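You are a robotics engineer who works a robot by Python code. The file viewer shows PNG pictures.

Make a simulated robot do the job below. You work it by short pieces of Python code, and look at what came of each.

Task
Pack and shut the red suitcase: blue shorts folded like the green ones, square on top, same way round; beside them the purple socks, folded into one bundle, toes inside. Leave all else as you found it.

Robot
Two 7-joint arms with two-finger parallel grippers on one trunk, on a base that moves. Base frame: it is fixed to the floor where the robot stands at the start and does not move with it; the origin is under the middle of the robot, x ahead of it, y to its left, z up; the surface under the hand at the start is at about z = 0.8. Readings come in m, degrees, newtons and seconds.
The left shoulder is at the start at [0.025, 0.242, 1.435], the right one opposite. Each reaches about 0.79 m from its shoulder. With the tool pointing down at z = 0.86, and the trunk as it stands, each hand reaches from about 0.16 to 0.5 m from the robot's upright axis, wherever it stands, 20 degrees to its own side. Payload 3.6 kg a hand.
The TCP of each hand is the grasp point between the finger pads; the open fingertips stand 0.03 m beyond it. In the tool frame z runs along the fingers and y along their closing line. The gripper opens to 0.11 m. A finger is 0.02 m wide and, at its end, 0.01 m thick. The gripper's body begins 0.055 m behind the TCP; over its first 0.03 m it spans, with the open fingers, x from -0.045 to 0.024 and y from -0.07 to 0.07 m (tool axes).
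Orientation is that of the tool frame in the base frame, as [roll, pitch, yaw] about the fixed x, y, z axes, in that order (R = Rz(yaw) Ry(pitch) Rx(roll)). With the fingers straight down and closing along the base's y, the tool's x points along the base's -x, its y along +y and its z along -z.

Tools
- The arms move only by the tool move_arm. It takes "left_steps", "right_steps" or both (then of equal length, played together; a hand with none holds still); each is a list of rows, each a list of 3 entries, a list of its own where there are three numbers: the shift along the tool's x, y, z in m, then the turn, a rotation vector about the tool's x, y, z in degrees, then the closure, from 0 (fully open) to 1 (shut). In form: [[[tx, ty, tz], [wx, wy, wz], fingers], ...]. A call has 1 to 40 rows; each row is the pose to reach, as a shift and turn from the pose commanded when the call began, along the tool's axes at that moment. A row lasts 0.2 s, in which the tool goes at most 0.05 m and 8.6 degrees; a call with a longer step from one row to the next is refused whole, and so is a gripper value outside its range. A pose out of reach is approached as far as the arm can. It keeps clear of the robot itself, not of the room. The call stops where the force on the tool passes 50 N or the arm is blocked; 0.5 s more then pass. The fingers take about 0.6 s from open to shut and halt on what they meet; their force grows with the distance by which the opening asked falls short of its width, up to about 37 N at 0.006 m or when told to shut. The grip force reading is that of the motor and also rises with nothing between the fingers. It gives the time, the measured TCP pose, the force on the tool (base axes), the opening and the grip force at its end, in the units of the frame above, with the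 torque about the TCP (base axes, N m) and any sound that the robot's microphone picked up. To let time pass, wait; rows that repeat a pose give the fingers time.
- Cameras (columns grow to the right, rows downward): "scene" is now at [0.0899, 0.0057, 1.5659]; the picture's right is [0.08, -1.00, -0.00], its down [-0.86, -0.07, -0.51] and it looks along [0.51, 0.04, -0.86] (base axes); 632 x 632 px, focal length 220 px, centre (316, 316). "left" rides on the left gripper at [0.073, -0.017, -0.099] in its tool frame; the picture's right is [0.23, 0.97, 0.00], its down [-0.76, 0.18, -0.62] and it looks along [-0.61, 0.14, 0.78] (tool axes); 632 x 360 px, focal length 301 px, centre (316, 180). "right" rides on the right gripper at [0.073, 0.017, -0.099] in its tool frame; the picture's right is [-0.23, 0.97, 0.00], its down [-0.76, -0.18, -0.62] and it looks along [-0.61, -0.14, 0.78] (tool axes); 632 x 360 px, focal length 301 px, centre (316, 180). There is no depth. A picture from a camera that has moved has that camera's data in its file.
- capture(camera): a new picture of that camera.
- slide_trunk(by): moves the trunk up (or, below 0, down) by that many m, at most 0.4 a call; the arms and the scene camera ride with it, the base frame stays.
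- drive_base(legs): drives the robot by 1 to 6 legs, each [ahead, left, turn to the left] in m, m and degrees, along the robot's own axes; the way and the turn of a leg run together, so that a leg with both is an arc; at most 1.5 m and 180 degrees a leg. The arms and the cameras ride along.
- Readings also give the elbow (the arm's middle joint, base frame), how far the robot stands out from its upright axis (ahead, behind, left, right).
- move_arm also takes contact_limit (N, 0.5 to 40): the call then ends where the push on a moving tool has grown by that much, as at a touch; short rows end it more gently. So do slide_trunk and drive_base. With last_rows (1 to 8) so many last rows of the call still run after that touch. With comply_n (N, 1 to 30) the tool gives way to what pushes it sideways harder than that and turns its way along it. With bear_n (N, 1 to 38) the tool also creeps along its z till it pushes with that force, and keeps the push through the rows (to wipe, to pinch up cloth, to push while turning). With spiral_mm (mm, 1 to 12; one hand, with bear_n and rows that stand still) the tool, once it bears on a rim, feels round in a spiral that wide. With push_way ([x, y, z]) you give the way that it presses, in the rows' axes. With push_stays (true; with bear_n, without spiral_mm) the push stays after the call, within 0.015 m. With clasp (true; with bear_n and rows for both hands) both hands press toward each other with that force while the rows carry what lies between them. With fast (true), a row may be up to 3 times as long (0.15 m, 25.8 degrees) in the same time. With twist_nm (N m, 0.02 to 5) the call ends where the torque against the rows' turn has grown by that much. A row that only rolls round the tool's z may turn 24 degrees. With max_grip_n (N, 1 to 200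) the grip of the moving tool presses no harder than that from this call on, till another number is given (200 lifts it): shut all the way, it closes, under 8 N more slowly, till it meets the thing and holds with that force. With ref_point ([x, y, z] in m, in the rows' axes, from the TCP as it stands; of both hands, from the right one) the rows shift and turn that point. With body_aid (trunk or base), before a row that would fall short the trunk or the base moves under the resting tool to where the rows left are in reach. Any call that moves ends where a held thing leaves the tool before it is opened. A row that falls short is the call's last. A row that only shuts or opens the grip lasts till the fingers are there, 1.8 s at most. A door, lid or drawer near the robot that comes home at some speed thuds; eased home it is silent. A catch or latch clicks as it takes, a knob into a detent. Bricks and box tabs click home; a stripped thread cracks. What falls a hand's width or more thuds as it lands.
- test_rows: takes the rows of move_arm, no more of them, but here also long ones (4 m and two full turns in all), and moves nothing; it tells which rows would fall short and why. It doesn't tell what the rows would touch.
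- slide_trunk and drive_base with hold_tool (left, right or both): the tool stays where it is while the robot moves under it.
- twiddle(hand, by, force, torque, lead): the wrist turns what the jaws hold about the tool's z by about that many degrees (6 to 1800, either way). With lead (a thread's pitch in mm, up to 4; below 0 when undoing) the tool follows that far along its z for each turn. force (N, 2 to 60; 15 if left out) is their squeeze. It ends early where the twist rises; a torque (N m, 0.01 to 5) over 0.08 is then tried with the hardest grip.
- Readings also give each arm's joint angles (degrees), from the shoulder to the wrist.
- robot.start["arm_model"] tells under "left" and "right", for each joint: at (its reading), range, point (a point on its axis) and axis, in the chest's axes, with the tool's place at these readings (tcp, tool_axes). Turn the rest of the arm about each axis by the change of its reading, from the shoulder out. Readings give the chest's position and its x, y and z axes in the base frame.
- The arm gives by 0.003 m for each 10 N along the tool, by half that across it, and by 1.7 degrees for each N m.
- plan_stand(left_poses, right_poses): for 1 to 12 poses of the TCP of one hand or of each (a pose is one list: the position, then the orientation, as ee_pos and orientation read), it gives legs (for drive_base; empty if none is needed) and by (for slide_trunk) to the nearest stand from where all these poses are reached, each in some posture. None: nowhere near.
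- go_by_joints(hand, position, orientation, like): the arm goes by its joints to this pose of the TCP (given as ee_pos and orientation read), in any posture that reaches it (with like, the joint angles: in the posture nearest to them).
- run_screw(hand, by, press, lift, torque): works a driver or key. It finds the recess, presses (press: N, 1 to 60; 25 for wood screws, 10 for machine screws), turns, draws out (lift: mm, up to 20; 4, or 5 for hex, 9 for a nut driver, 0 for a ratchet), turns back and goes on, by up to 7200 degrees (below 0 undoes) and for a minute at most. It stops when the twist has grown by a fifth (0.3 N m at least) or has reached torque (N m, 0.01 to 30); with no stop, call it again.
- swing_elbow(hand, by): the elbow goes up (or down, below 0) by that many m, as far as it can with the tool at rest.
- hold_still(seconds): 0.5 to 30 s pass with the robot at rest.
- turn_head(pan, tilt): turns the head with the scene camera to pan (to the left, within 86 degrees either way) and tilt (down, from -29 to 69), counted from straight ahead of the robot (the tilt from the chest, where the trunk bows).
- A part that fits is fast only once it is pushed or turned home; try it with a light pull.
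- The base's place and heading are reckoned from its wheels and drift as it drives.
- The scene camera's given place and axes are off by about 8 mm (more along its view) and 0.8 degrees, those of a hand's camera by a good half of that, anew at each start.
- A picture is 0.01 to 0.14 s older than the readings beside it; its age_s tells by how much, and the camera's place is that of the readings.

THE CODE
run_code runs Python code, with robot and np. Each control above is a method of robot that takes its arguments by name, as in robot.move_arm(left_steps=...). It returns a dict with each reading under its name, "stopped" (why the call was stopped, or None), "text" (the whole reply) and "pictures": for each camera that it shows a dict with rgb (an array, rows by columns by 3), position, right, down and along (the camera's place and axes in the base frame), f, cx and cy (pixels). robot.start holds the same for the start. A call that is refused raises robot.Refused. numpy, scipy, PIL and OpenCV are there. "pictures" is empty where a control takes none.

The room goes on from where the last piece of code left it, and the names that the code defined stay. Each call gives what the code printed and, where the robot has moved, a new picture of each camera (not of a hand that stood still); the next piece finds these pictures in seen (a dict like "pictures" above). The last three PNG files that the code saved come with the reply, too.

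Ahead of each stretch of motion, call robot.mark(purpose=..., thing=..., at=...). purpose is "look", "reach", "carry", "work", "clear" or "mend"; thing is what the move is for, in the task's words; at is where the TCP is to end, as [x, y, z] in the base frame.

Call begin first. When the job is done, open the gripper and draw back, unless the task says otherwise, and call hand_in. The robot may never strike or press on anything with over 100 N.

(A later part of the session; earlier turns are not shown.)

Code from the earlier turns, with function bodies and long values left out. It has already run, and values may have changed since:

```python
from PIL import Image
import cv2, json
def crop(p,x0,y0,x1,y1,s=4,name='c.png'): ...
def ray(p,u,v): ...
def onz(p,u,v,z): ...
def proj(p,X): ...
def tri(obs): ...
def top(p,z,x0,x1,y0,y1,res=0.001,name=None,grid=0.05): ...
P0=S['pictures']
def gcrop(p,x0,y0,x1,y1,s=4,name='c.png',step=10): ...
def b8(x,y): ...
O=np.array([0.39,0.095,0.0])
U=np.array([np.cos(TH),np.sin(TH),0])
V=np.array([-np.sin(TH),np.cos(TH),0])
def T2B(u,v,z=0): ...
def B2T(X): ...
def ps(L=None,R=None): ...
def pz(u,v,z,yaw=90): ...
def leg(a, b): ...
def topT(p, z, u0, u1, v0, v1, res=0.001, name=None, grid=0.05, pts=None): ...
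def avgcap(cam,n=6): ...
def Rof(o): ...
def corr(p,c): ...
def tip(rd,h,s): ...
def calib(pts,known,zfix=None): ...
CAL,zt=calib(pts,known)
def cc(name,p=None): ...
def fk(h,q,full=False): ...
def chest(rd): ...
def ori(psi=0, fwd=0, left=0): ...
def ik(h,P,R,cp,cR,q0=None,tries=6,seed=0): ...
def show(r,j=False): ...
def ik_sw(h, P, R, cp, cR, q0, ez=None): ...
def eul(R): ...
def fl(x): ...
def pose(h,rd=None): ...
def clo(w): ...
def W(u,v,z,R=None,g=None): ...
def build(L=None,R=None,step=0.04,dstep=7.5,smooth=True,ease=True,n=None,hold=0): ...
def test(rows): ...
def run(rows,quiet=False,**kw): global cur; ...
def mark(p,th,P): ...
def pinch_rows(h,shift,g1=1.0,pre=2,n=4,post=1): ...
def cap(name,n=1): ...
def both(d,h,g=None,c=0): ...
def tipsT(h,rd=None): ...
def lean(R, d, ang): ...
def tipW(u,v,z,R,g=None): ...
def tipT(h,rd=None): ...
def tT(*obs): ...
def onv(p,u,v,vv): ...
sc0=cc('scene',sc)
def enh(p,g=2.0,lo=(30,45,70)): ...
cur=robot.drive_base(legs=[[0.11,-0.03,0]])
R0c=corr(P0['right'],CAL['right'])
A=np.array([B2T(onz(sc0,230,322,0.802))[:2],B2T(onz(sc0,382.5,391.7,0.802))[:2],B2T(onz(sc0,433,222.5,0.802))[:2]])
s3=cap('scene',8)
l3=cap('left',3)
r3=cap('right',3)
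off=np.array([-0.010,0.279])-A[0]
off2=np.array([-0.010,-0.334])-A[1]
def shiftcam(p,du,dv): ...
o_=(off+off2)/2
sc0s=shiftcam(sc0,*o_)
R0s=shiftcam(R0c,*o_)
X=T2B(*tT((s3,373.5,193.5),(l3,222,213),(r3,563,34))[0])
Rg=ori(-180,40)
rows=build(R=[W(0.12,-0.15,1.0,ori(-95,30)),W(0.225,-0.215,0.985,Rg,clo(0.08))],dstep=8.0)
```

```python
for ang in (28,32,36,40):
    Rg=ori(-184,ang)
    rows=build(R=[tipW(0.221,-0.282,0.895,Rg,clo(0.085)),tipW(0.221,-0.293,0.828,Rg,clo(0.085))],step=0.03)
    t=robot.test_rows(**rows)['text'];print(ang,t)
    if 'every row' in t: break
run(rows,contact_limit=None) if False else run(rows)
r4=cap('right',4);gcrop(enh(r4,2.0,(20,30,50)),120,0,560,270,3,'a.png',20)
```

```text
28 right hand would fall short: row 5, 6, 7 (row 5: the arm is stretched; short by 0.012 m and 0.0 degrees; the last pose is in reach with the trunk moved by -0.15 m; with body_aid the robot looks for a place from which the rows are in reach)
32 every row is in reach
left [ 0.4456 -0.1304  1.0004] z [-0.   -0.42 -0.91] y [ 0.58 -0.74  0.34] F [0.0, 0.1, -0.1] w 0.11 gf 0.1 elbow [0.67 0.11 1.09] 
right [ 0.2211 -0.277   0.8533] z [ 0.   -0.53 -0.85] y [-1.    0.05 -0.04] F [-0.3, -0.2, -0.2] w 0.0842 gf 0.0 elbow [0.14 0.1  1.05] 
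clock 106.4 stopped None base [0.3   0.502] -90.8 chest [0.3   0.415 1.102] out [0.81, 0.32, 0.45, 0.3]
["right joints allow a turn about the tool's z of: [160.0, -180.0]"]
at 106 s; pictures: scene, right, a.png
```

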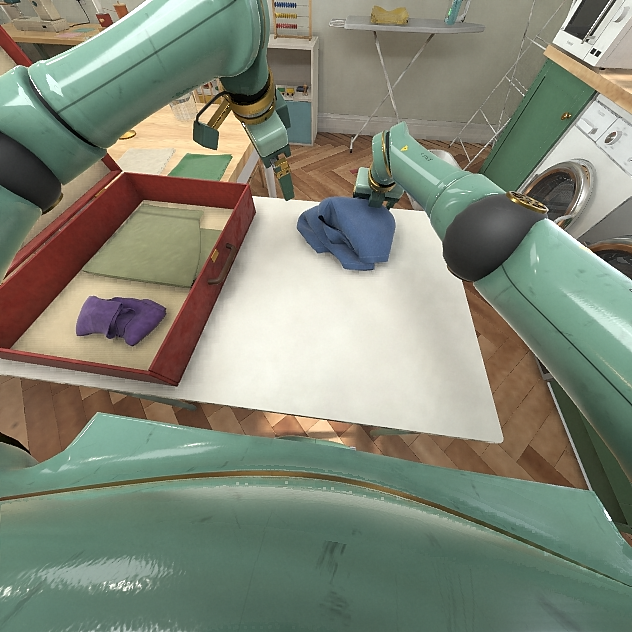

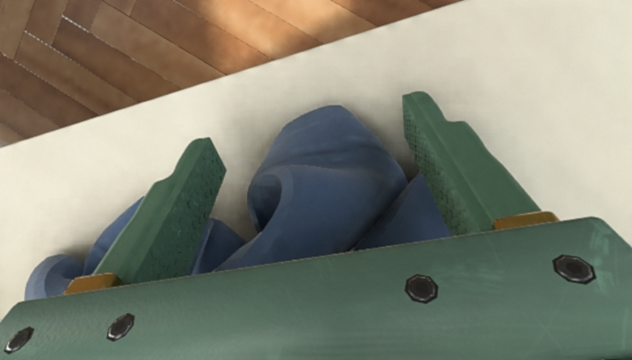

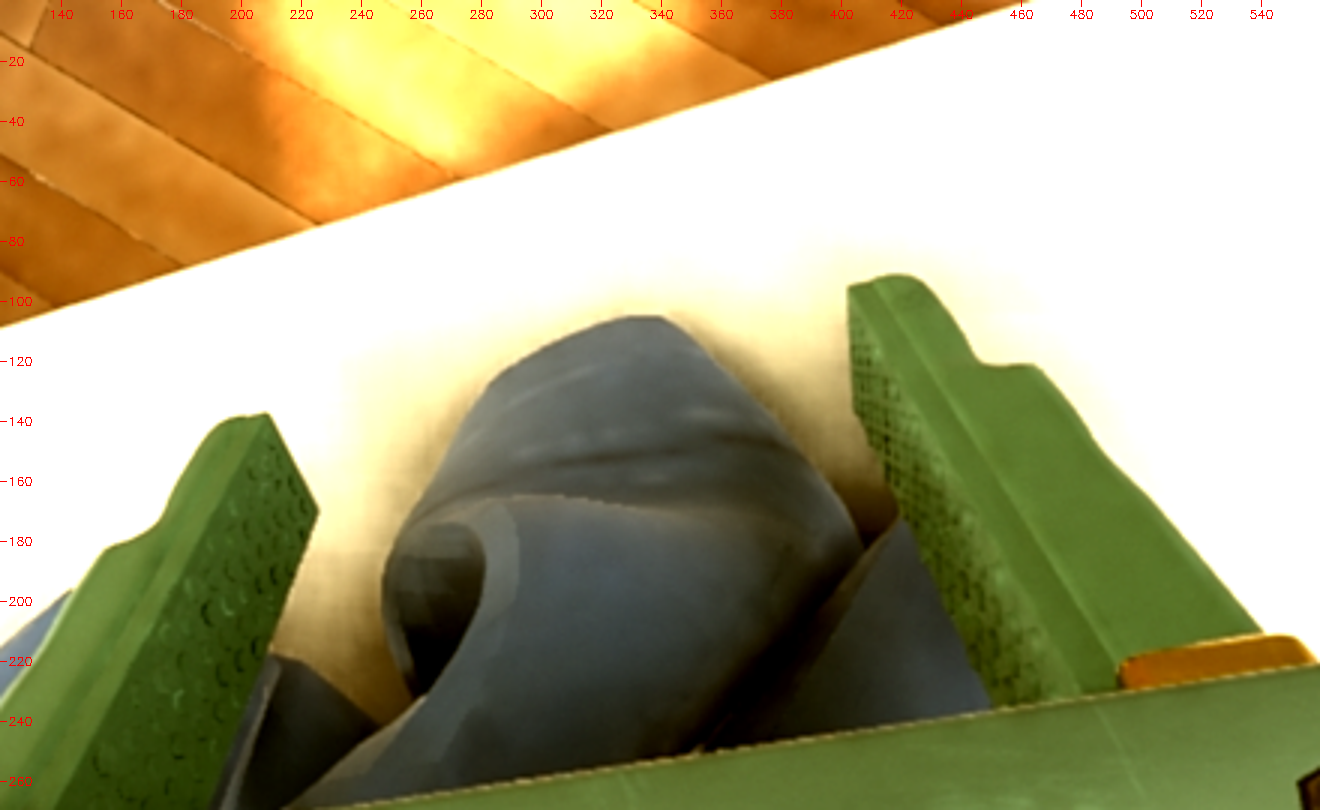

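```python
run(build(R=[tipW(0.218,-0.295,0.82,Rg,clo(0.07)),tipW(0.216,-0.295,0.82,Rg,1.0)],n=4,ease=False,smooth=False,hold=2))
mark("work","blue shorts",T2B(0.10,-0.10,1.16))
rows=build(R=[W(0.20,-0.26,0.93,ori(-182,38)),W(0.14,-0.17,1.07,ori(-180,52)),W(0.10,-0.10,1.16,ori(-180,62))],step=0.035)
test(rows)
if cur['right_grip_width']>0.0015: run(rows)
```

```text
left [ 0.4457 -0.1304  1.0005] z [-0.   -0.42 -0.91] y [ 0.58 -0.74  0.34] F [-0.3, 0.1, 0.0] w 0.11 gf 0.0 elbow [0.67 0.11 1.09] 
right [ 0.2196 -0.2767  0.8496] z [ 0.   -0.53 -0.85] y [-1.    0.05 -0.04] F [-0.5, -0.5, 0.2] w 0.0702 gf 0.1 elbow [0.15 0.1  1.05] 
clock 107.3 stopped None base [0.3   0.502] -90.8 chest [0.3   0.415 1.101] out [0.81, 0.32, 0.45, 0.31]
['right hand out of reach, approached as far as the arm can: row 2 (row 2: the arm is stretched; short by 0.005 m and 0.0 degrees)', "right joints allow a turn about the tool's z of: [160.0, -190.0]"]
[12] every row is in reach
left [ 0.4457 -0.1302  1.0003] z [-0.   -0.42 -0.91] y [ 0.58 -0.74  0.34] F [0.4, 0.2, 0.0] w 0.11 gf 0.1 elbow [0.67 0.11 1.09] 
right [ 0.1011 -0.1     1.161 ] z [-0.   -0.88 -0.47] y [-1.    0.01  0.  ] F [-0.2, -0.4, 0.0] w 0.0 gf 28.7 elbow [-0.15  0.19  1.18] 
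clock 110.3 stopped None base [0.3   0.502] -90.8 chest [0.3   0.415 1.101] out [0.69, 0.32, 0.45, 0.52]
["right joints allow a turn about the tool's z of: [140.0, -250.0]"]
at 110 s; pictures: scene, right
```

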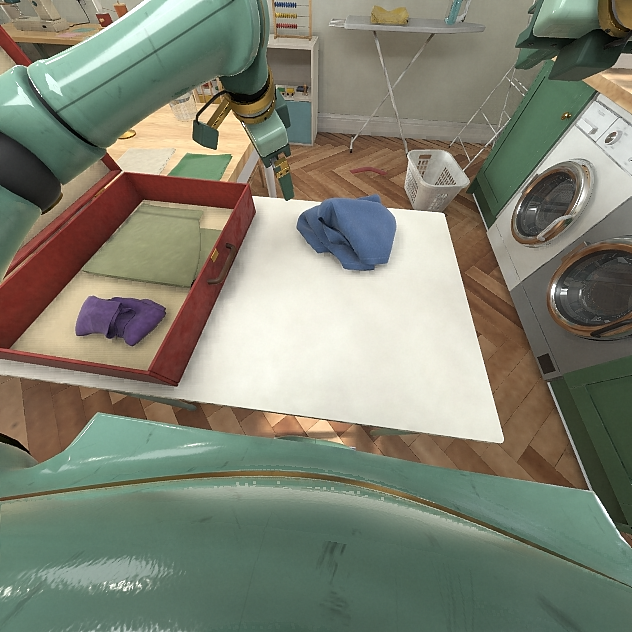

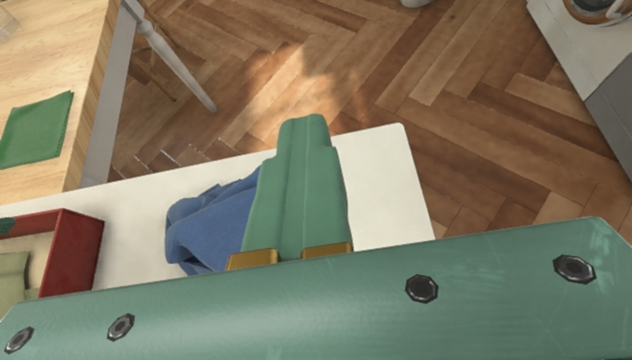

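```python
def ok(rows):
    t=robot.test_rows(**rows)['text']
    if 'every row is in reach' not in t: raise RuntimeError(t)
    return rows
def go(rows,**kw):
    r_=run(ok(rows),**kw)
    if 'out of reach' in r_['text'] or (r_['stopped'] and 'contact_limit' not in kw): raise RuntimeError('short/stopped')
    return r_
Rg=ori(-184,37)
mark("mend","blue shorts' waistband",T2B(0.218,-0.275,0.848))
go(build(R=[W(0.17,-0.19,1.03,ori(-182,48),clo(0.085)),tipW(0.219,-0.280,0.895,Rg,clo(0.085)),tipW(0.218,-0.293,0.824,Rg,clo(0.085))],step=0.04))
```

```text
left [ 0.4456 -0.1303  1.0006] z [-0.   -0.42 -0.91] y [ 0.58 -0.74  0.34] F [-0.1, 0.3, 0.5] w 0.11 gf 0.0 elbow [0.67 0.11 1.09] 
right [ 0.2172 -0.2751  0.8473] z [ 0.  -0.6 -0.8] y [-1.    0.05 -0.04] F [-0.3, -0.6, 0.3] w 0.085 gf 0.0 elbow [0.08 0.09 1.04] 
clock 113.0 stopped None base [0.3   0.502] -90.8 chest [0.3   0.415 1.101] out [0.81, 0.32, 0.45, 0.3]
["right joints allow a turn about the tool's z of: [150.0, -210.0]"]
at 113 s; pictures: scene, right
```

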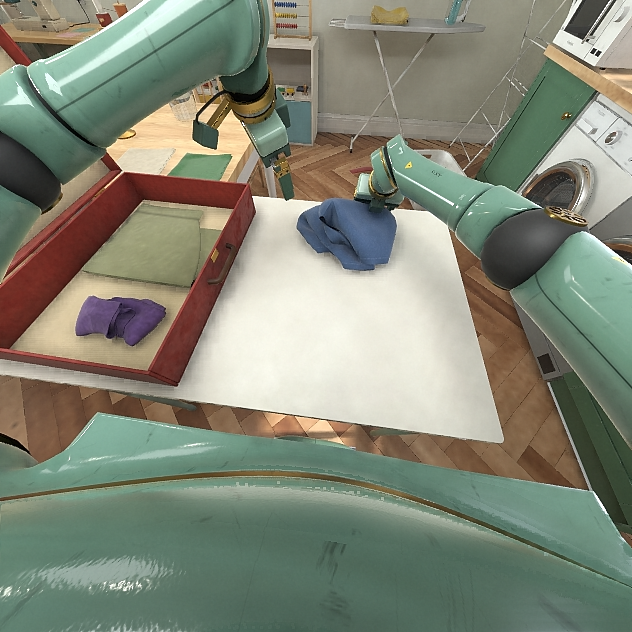

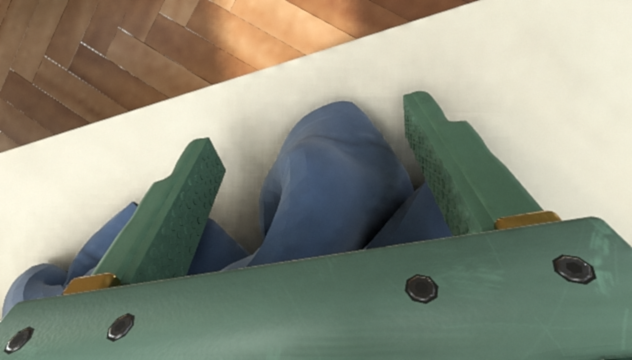

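```python
def grip(h,g,**kw):
    hs=[h] if isinstance(h,str) else h
    return run({a+'_steps':[[[0,0,0],[0,0,0],g]] for a in hs},**kw)
mark("work","blue shorts",T2B(0.10,-0.10,1.16))
grip('right',1.0)
if 0.0015<cur['right_grip_width']<0.03:
    go(build(R=[W(0.20,-0.26,0.93,ori(-182,40)),W(0.15,-0.17,1.06,ori(-180,52)),W(0.12,-0.10,1.13,ori(-180,62))],step=0.035))
```

```text
left [ 0.4456 -0.1303  1.0004] z [-0.   -0.42 -0.91] y [ 0.58 -0.74  0.34] F [-0.1, 0.4, 0.4] w 0.11 gf 0.1 elbow [0.67 0.11 1.09] 
right [ 0.2173 -0.2756  0.8478] z [ 0.   -0.61 -0.8 ] y [-1.    0.05 -0.04] F [0.0, -0.3, 0.6] w 0.006 gf 26.5 elbow [0.08 0.09 1.04] 
clock 114.3 stopped None base [0.3   0.502] -90.8 chest [0.3   0.415 1.101] out [0.8, 0.32, 0.45, 0.3]
["right joints allow a turn about the tool's z of: [150.0, -210.0]"]
left [ 0.4456 -0.1304  1.0003] z [-0.   -0.42 -0.91] y [ 0.58 -0.74  0.34] F [-0.6, 0.1, 0.4] w 0.11 gf 0.0 elbow [0.67 0.11 1.09] 
right [ 0.1214 -0.1011  1.1307] z [-0.   -0.88 -0.47] y [-1.  0.  0.] F [-0.4, -0.4, -2.2] w 0.006 gf 26.2 elbow [-0.14  0.17  1.18] 
clock 117.2 stopped None base [0.3   0.502] -90.8 chest [0.3   0.415 1.101] out [0.7, 0.32, 0.45, 0.5]
["right joints allow a turn about the tool's z of: [130.0, -260.0]"]
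at 117 s; pictures: scene, right
```

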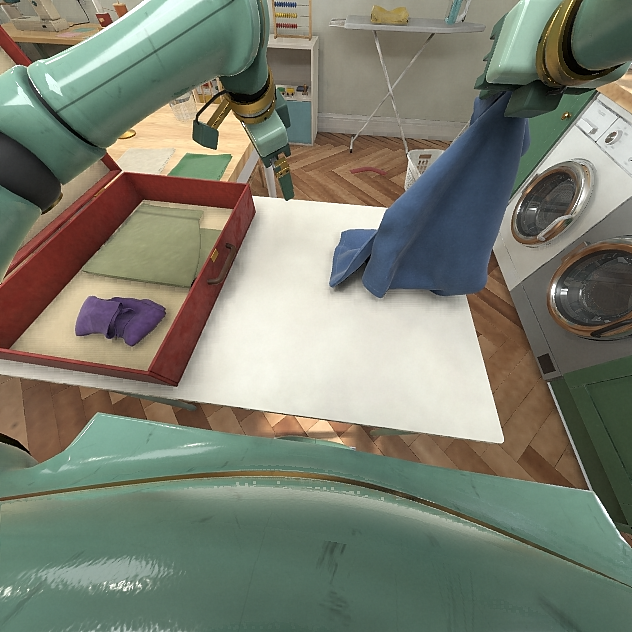

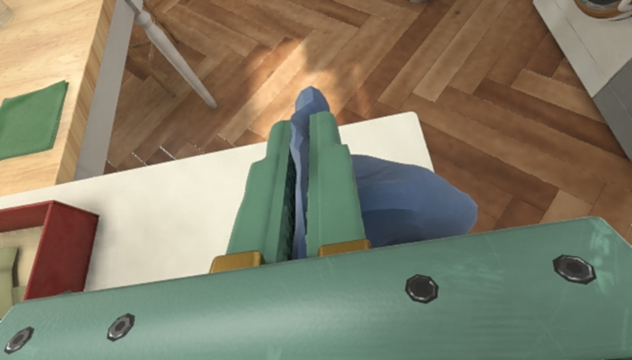

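```python
s4=cap('scene',8);l4=cap('left',4)
gcrop(enh(s4,2.2,(10,20,35)),315,70,545,315,5,'a.png',10)
Image.fromarray(l4['rgb']).resize((1264,720)).save('b.png')
r4=cap('right',4);gcrop(enh(r4,1.6,(20,30,50)),220,60,520,270,4,'c.png',20)
```

```text
at 119 s; pictures: a.png, b.png, c.png
```

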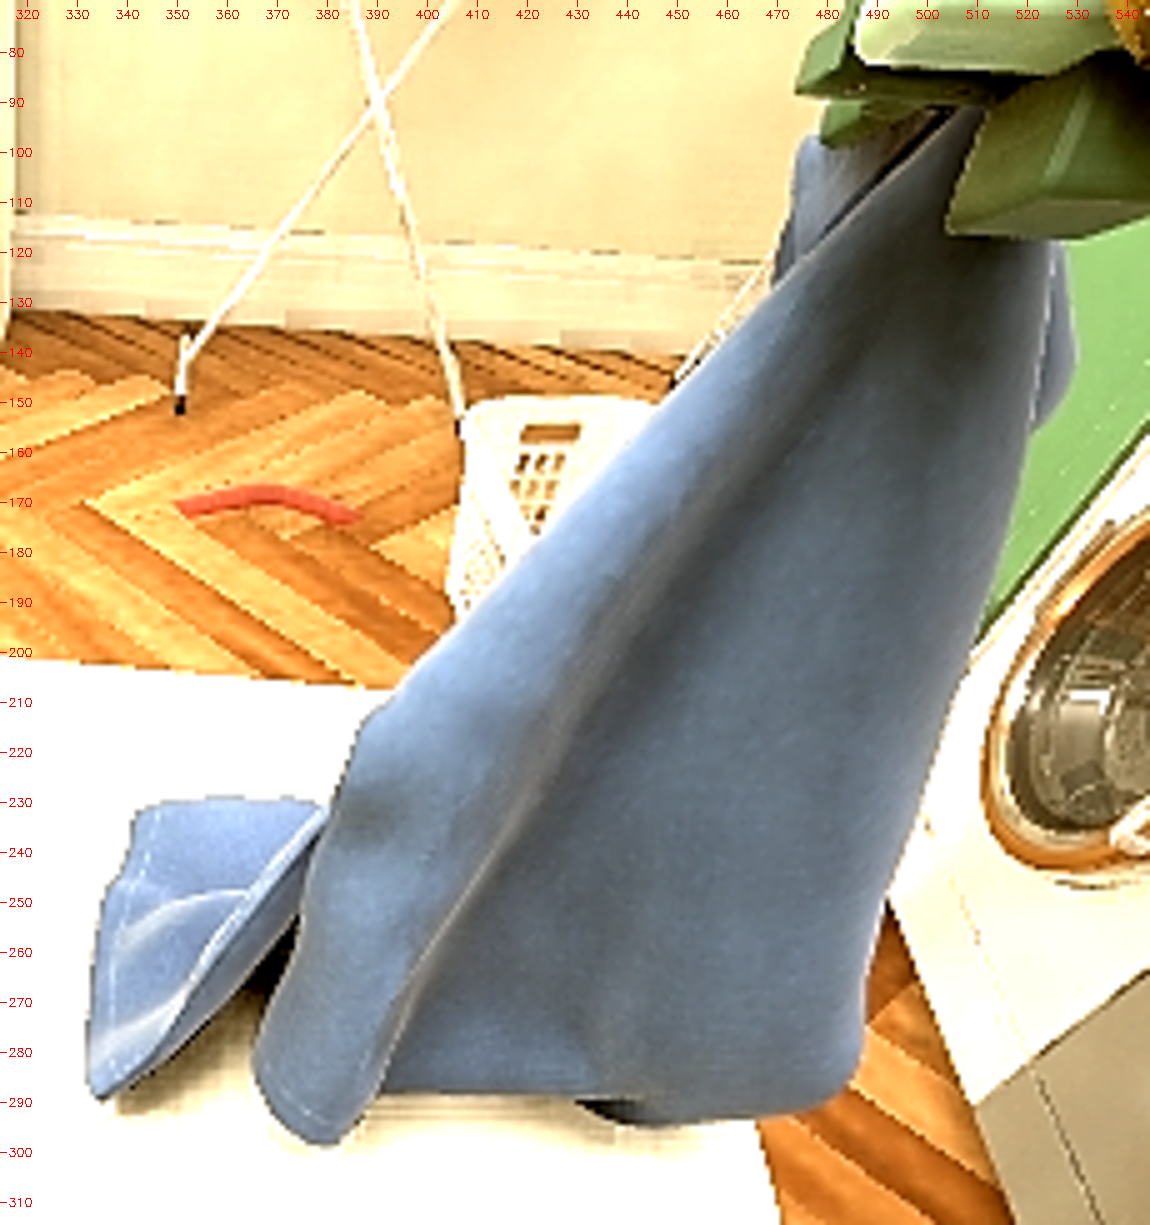

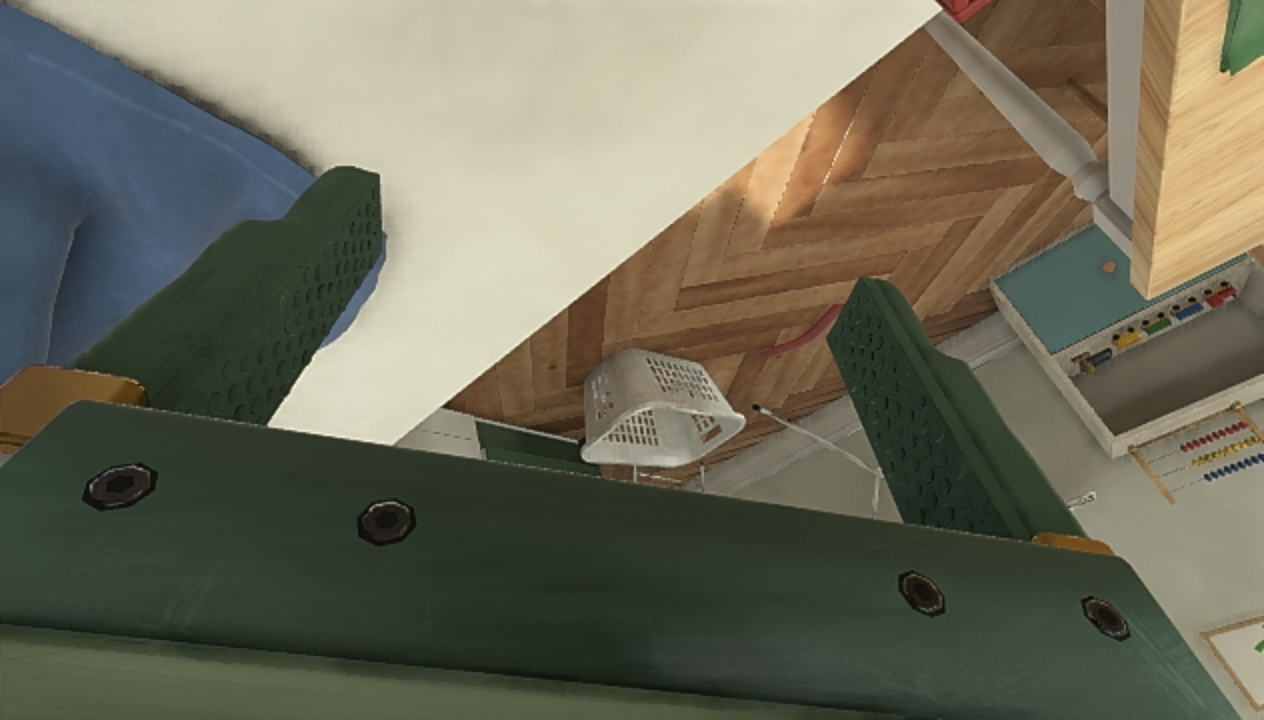

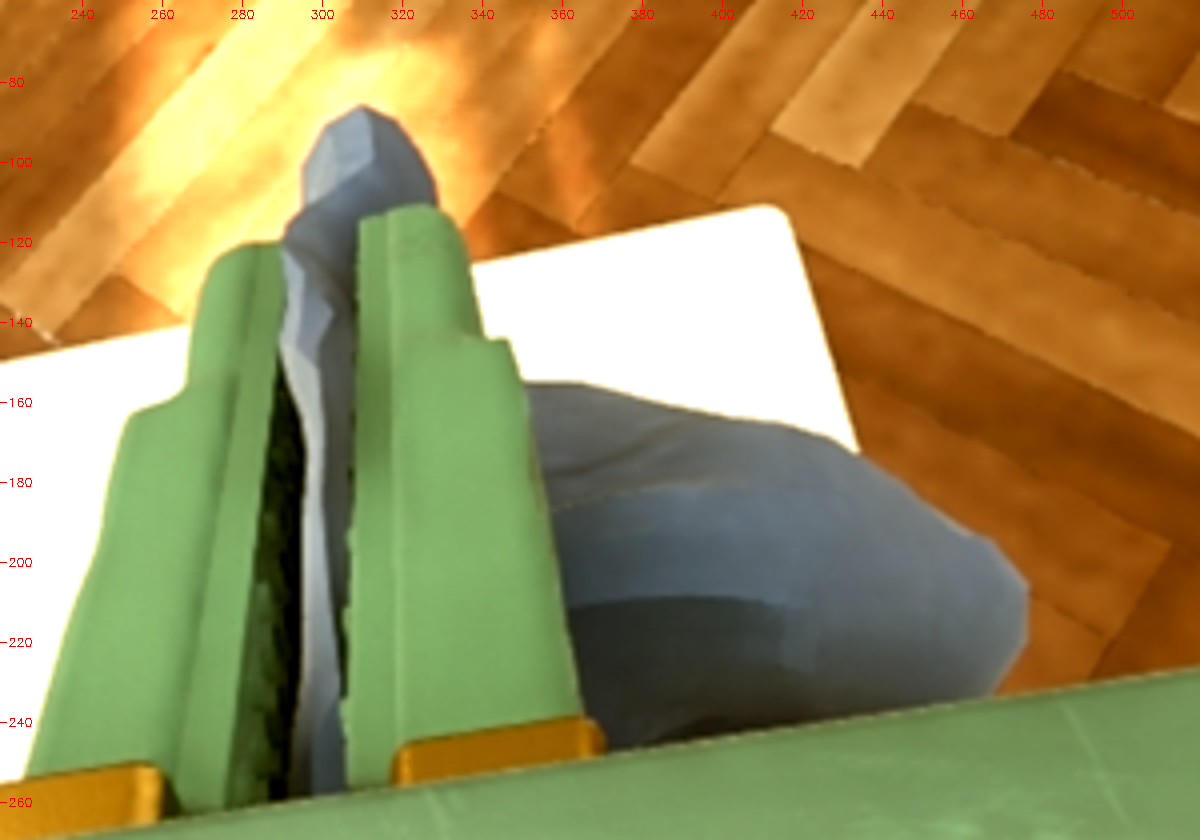

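```python
def aim(d,up=(0,0,1)):
    # tool z along table-frame direction d, camera side (tool x) toward 'up'
    z=U*d[0]+V*d[1]+np.array([0,0,d[2]]);z/=np.linalg.norm(z)
    x=U*up[0]+V*up[1]+np.array([0,0,up[2]]);x=x-z*(x@z);x/=np.linalg.norm(x)
    return np.stack([x,np.cross(z,x),z],1)
mark("work","blue shorts",T2B(0.2,-0.03,1.45))
cur=robot.slide_trunk(by=0.19);show(cur,True)
cur=robot.turn_head(pan=-3,tilt=35)
```

```text
left [ 0.4459 -0.1316  1.1886] z [-0.   -0.42 -0.91] y [ 0.58 -0.74  0.35] F [-0.2, 0.3, 0.1] w 0.11 gf 0.0 elbow [0.64 0.15 1.29] [92.8, 24.3, -73.8, 74.0, 99.4, -106.5, 26.6]
right [ 0.1209 -0.1021  1.3196] z [-0.   -0.88 -0.47] y [-1.  0.  0.] F [-0.5, -0.5, -2.4] w 0.006 gf 26.0 elbow [-0.12  0.2   1.33] [100.8, 39.2, -76.5, 104.5, -164.0, 93.2, 36.5]
clock 122.2 stopped None base [0.3   0.502] -90.8 chest [0.301 0.473 1.29 ] out [0.7, 0.32, 0.42, 0.49]
at 124 s; pictures: scene, right, left
```

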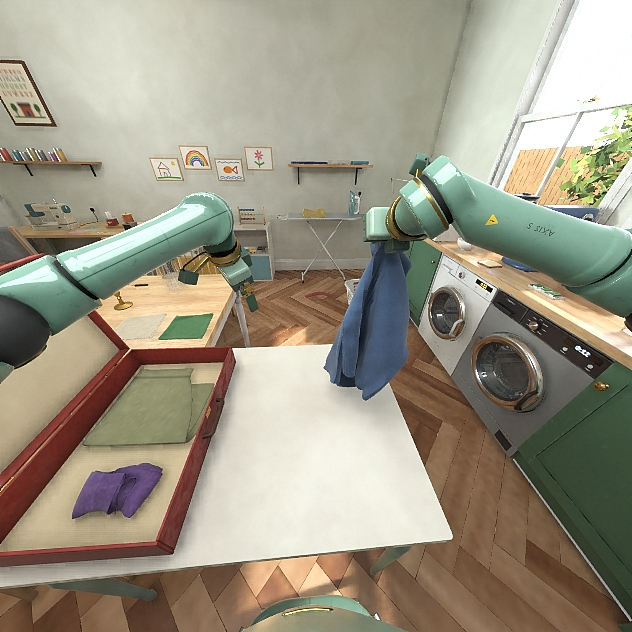

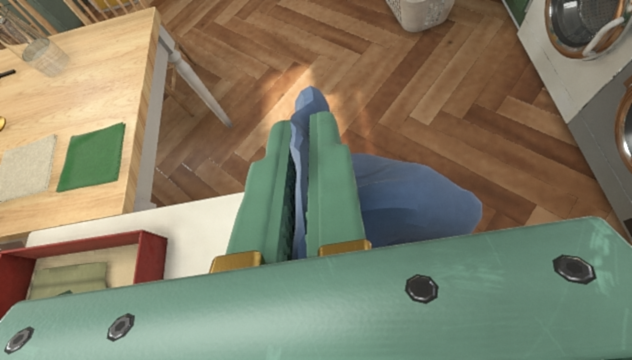

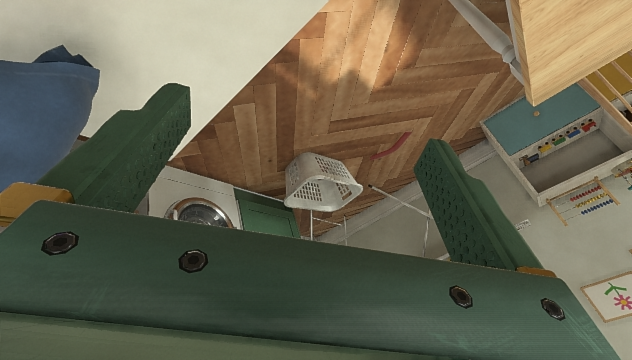

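```python
for d in ((0.95,-0.2,-0.25),(0.85,-0.45,-0.25),(0.9,-0.1,-0.45),(0.7,-0.6,-0.3)):
    rows=build(R=[W(0.17,-0.04,1.44,aim(d))])
    print(d,end=' ');test(rows)
```

```text
(0.95, -0.2, -0.25) [12] every row is in reach
(0.85, -0.45, -0.25) [10] every row is in reach
(0.9, -0.1, -0.45) [13] every row is in reach
(0.7, -0.6, -0.3) [8] every row is in reach
at 127 s; pictures: scene
```

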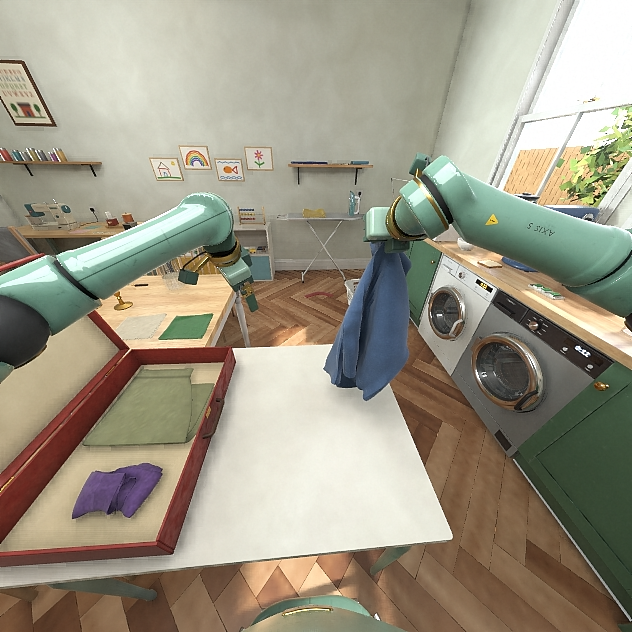

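```python
mark("reach","blue shorts' other waistband end",T2B(0.42,-0.06,1.1))
go(build(R=[W(0.17,-0.04,1.44,aim((0.95,-0.1,-0.3)))],L=[W(0.44,-0.07,1.10,aim((-0.87,-0.15,-0.45),(0,0,-1)))],dstep=6.5))
cur=robot.hold_still(seconds=0.8)
s5=cap('scene',6);l5=cap('left',4)
gcrop(enh(s5,2.0,(10,20,35)),300,170,480,430,5,'a.png',10)
Image.fromarray(enh(l5,1.8,(10,15,25))['rgb']).resize((1264,720)).save('b.png')
```

```text
left [ 0.4396 -0.0699  1.1005] z [-0.88 -0.15 -0.45] y [ 0.17 -0.99  0.  ] F [0.4, -0.1, 0.1] w 0.11 gf 0.0 elbow [0.71 0.23 1.14] 
right [ 0.1701 -0.0405  1.4408] z [ 0.95 -0.1  -0.3 ] y [-0.1  -0.99 -0.  ] F [-0.5, -0.5, -2.5] w 0.0056 gf 25.2 elbow [-0.1   0.19  1.33] 
clock 131.0 stopped None base [0.3   0.502] -90.8 chest [0.301 0.474 1.291] out [0.64, 0.32, 0.49, 0.48]
["left joints allow a turn about the tool's z of: [150.0, -230.0]", "right joints allow a turn about the tool's z of: [280.0, -100.0]"]
at 134 s; pictures: scene, right, left, a.png, b.png
```

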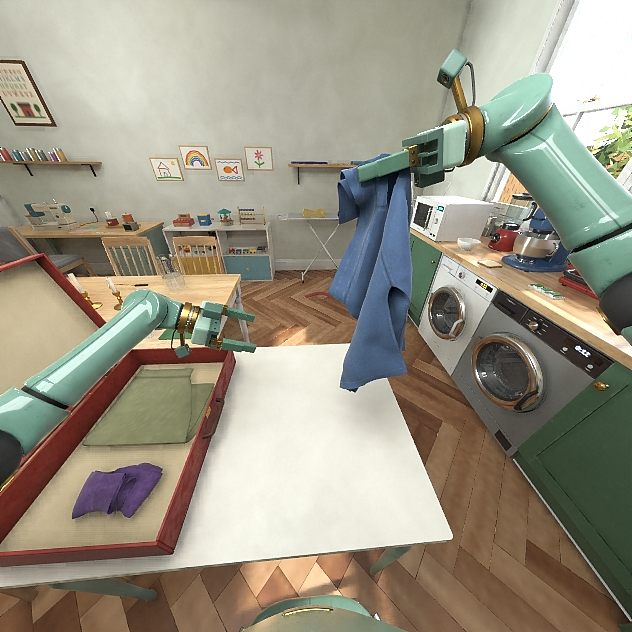

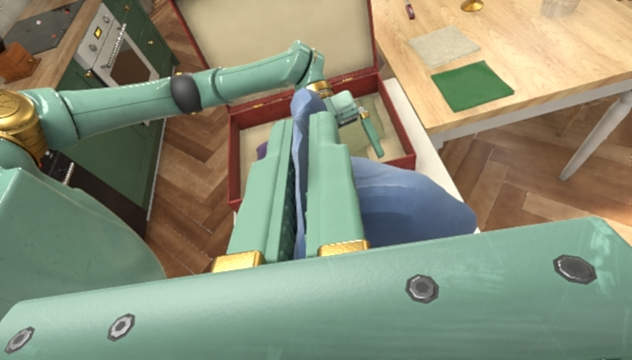

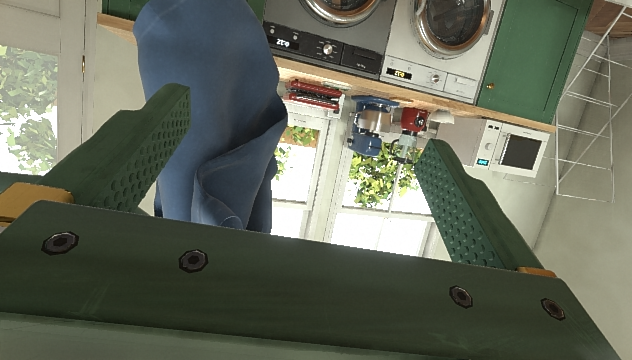

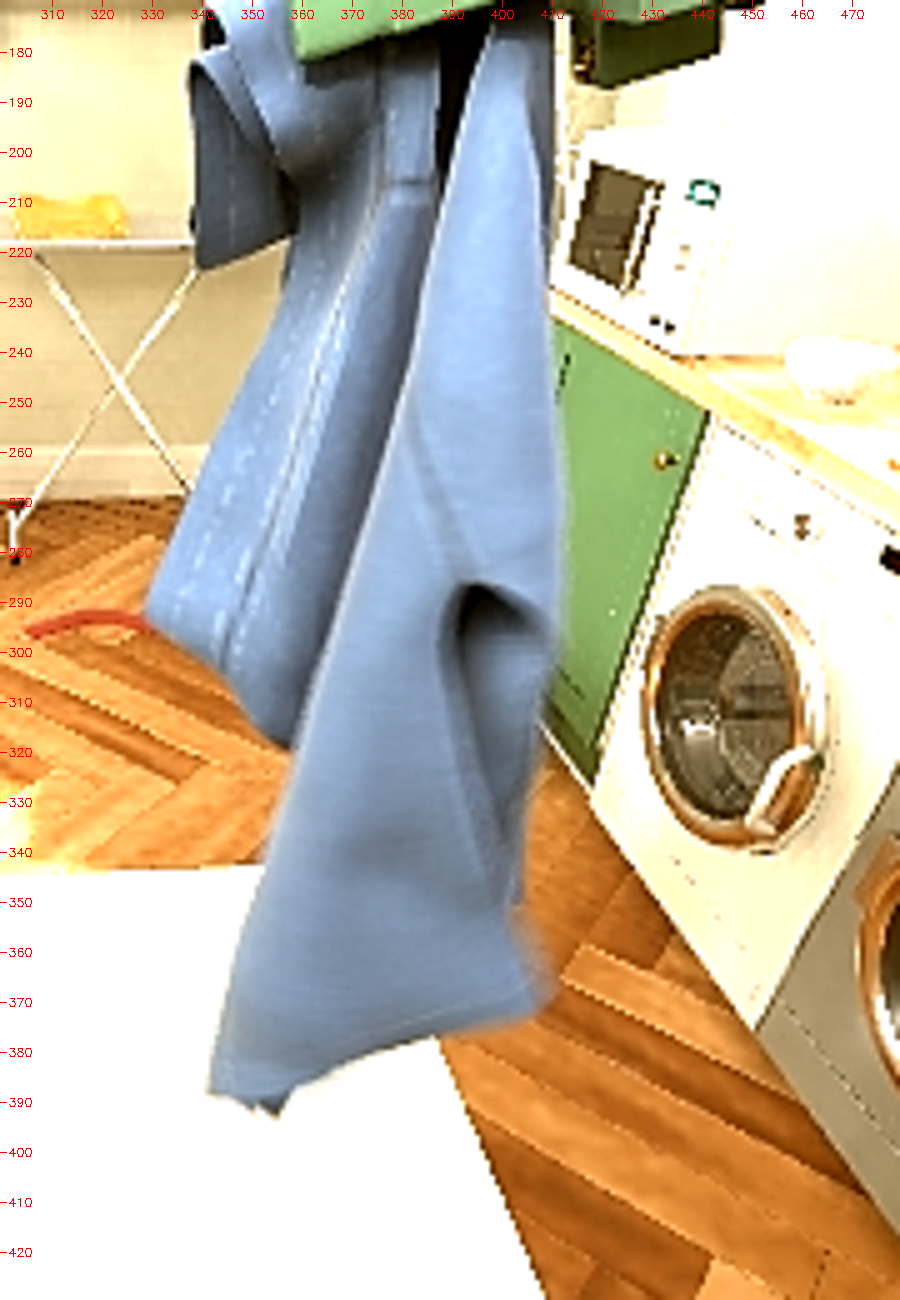

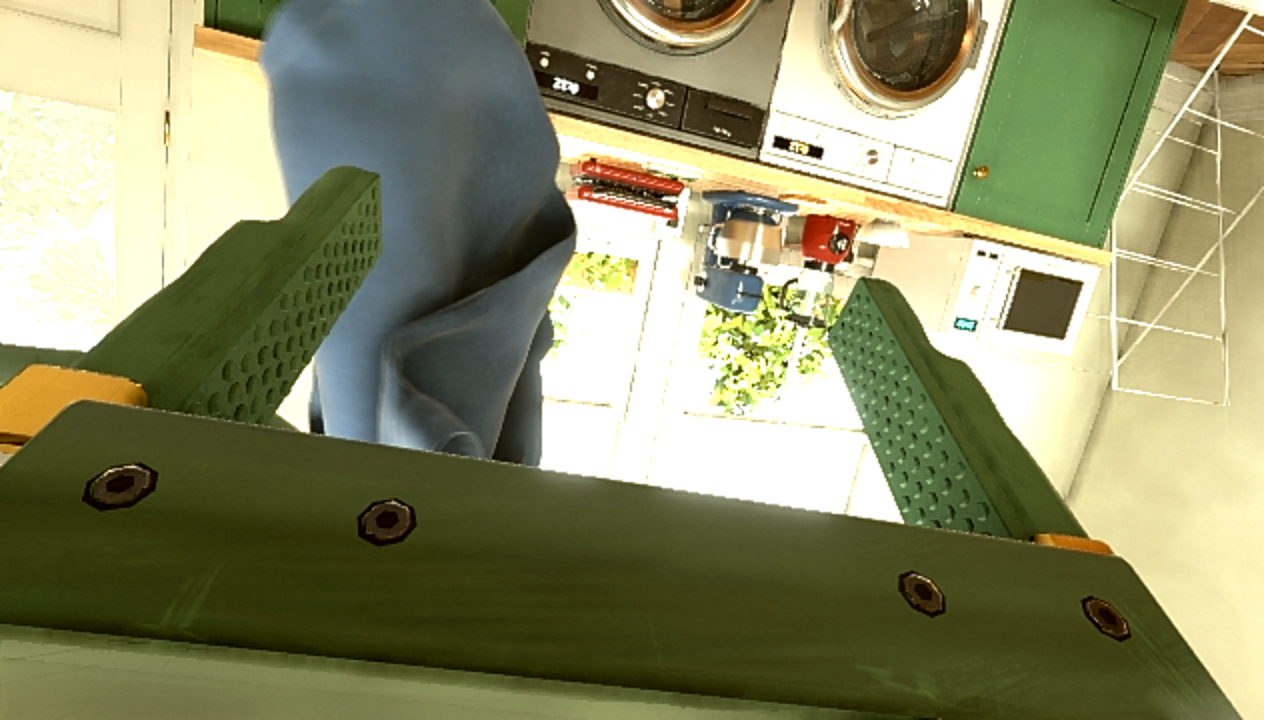

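```python
s5=cap('scene',3);l5=cap('left',2);r5=cap('right',2)
gcrop(enh(s5,2.0,(10,20,35)),310,140,440,330,7,'a.png',10)
gcrop(enh(l5,2.2,(10,15,25)),120,60,320,250,6,'b.png',10)
for vv in (0.0,-0.04,-0.08,-0.12):
    X=onv(s5,331,292,vv);print(X,proj(l5,T2B(*X)).round(0),proj(r5,T2B(*X)).round(0),onv(s5,339,222,vv))
print(B2T(l5['position']))
```

```text
[ 0.236 -0.     1.25 ] [173. 248.] [304. 234.] [ 0.23  -0.     1.374]
[ 0.229 -0.04   1.227] [215. 229.] [346. 239.] [ 0.222 -0.04   1.365]
[ 0.223 -0.08   1.204] [254. 211.] [384. 243.] [ 0.215 -0.08   1.356]
[ 0.216 -0.12   1.182] [290. 196.] [420. 248.] [ 0.208 -0.12   1.348]
[ 0.55882239 -0.03357495  1.0868445 ]
at 135 s; pictures: a.png, b.png
```

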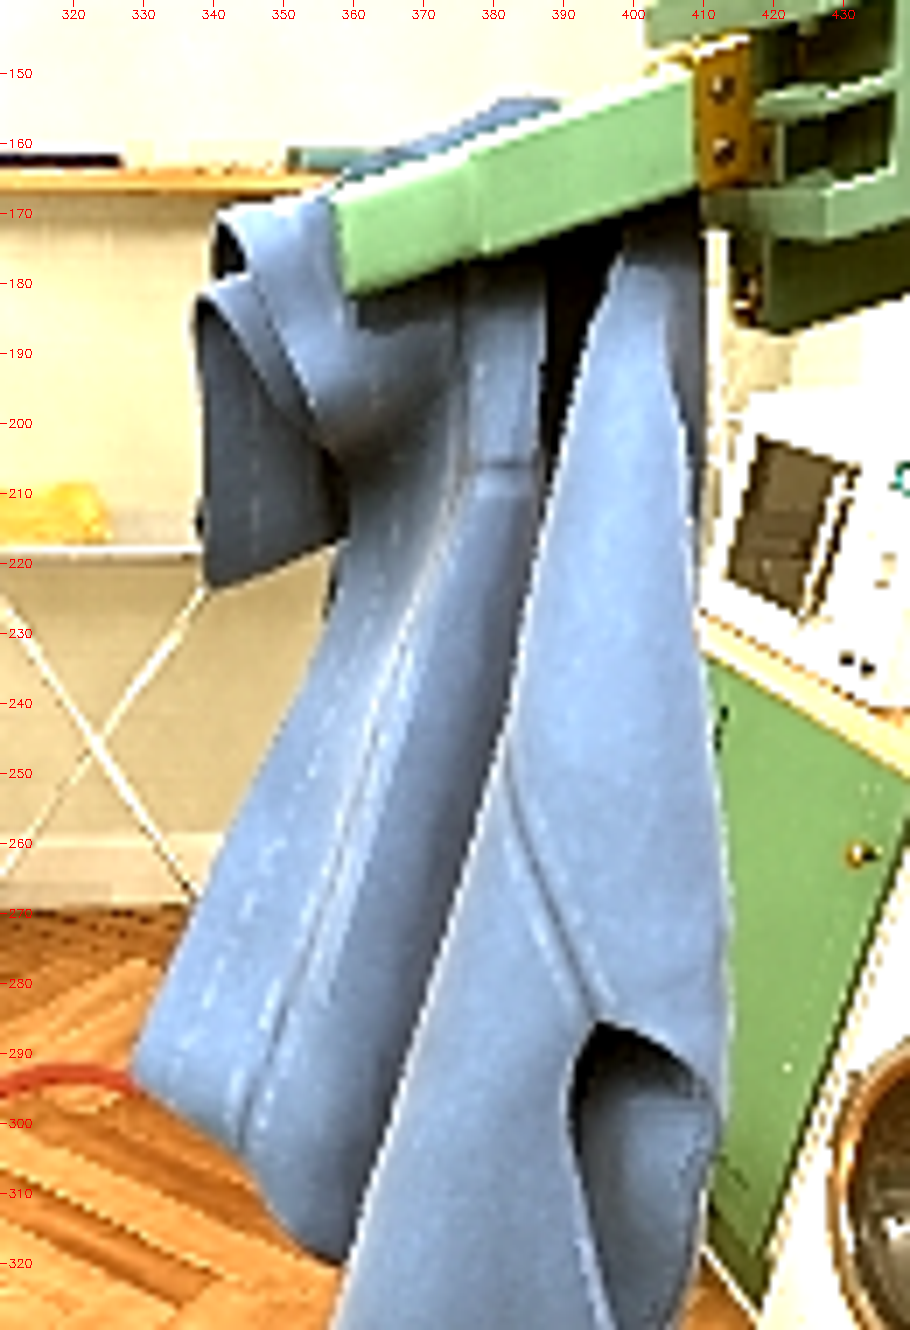

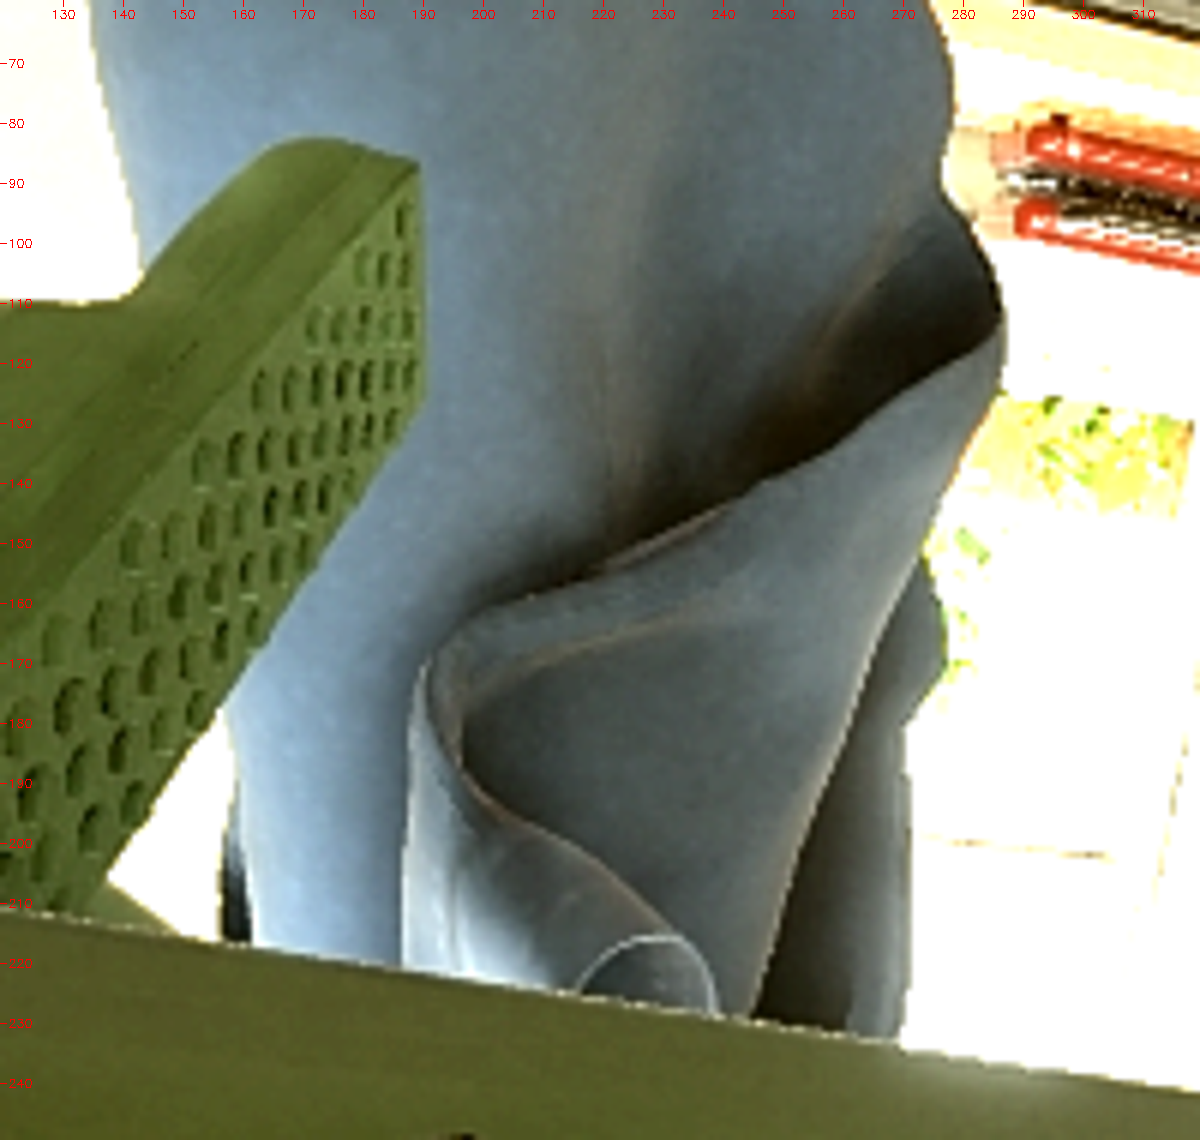

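```python
c0,e=tT((s5,329,294),(l5,233,215));c1,e_=tT((s5,344,304),(l5,204,197));print(c0,e,c1,e_,tT((s5,358,319),(l5,192,172)))
Rw=aim((-0.87,0.22,-0.40),(0.25,0,-1))
tg=c0+np.array([-0.030,0.016,0.002]);zt_=B2T(O+Rw[:,2])
pre=tg-zt_*0.085
mark("reach","blue shorts' other waistband end",T2B(*(tg-zt_*0.03)))
go(build(L=[tipW(*pre,Rw,clo(0.07))],step=0.035))
s5=cap('scene',2);l5=cap('left',2)
gcrop(enh(s5,2.0,(10,20,35)),240,200,400,340,7,'a.png',10)
q=enh(l5,2.2,(10,15,25));
for P in (c0,c1,tg): cv2.circle(q['rgb'],tuple(int(a) for a in proj(l5,T2B(*P))),2,(255,0,0),-1)
gcrop(q,120,0,520,260,3,'b.png',20)
```

```text
[ 0.23  -0.057  1.21 ] 1.6 [ 0.202 -0.024  1.203] 2.2 (array([ 0.174, -0.005,  1.18 ]), np.float64(0.3))
left [ 0.3011 -0.0669  1.2585] z [-0.88  0.23 -0.41] y [-0.22 -0.97 -0.06] F [-0.1, 0.0, 0.1] w 0.07 gf 0.0 elbow [0.58 0.14 1.24] 
right [ 0.1698 -0.0407  1.4406] z [ 0.95 -0.1  -0.3 ] y [-0.1  -0.99 -0.  ] F [-0.2, -0.3, -2.5] w 0.0056 gf 24.3 elbow [-0.1   0.19  1.32] 
clock 137.1 stopped None base [0.3   0.502] -90.8 chest [0.301 0.474 1.29 ] out [0.67, 0.32, 0.36, 0.48]
["left joints allow a turn about the tool's z of: [180.0, -210.0]"]
at 138 s; pictures: scene, left, a.png, b.png
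```

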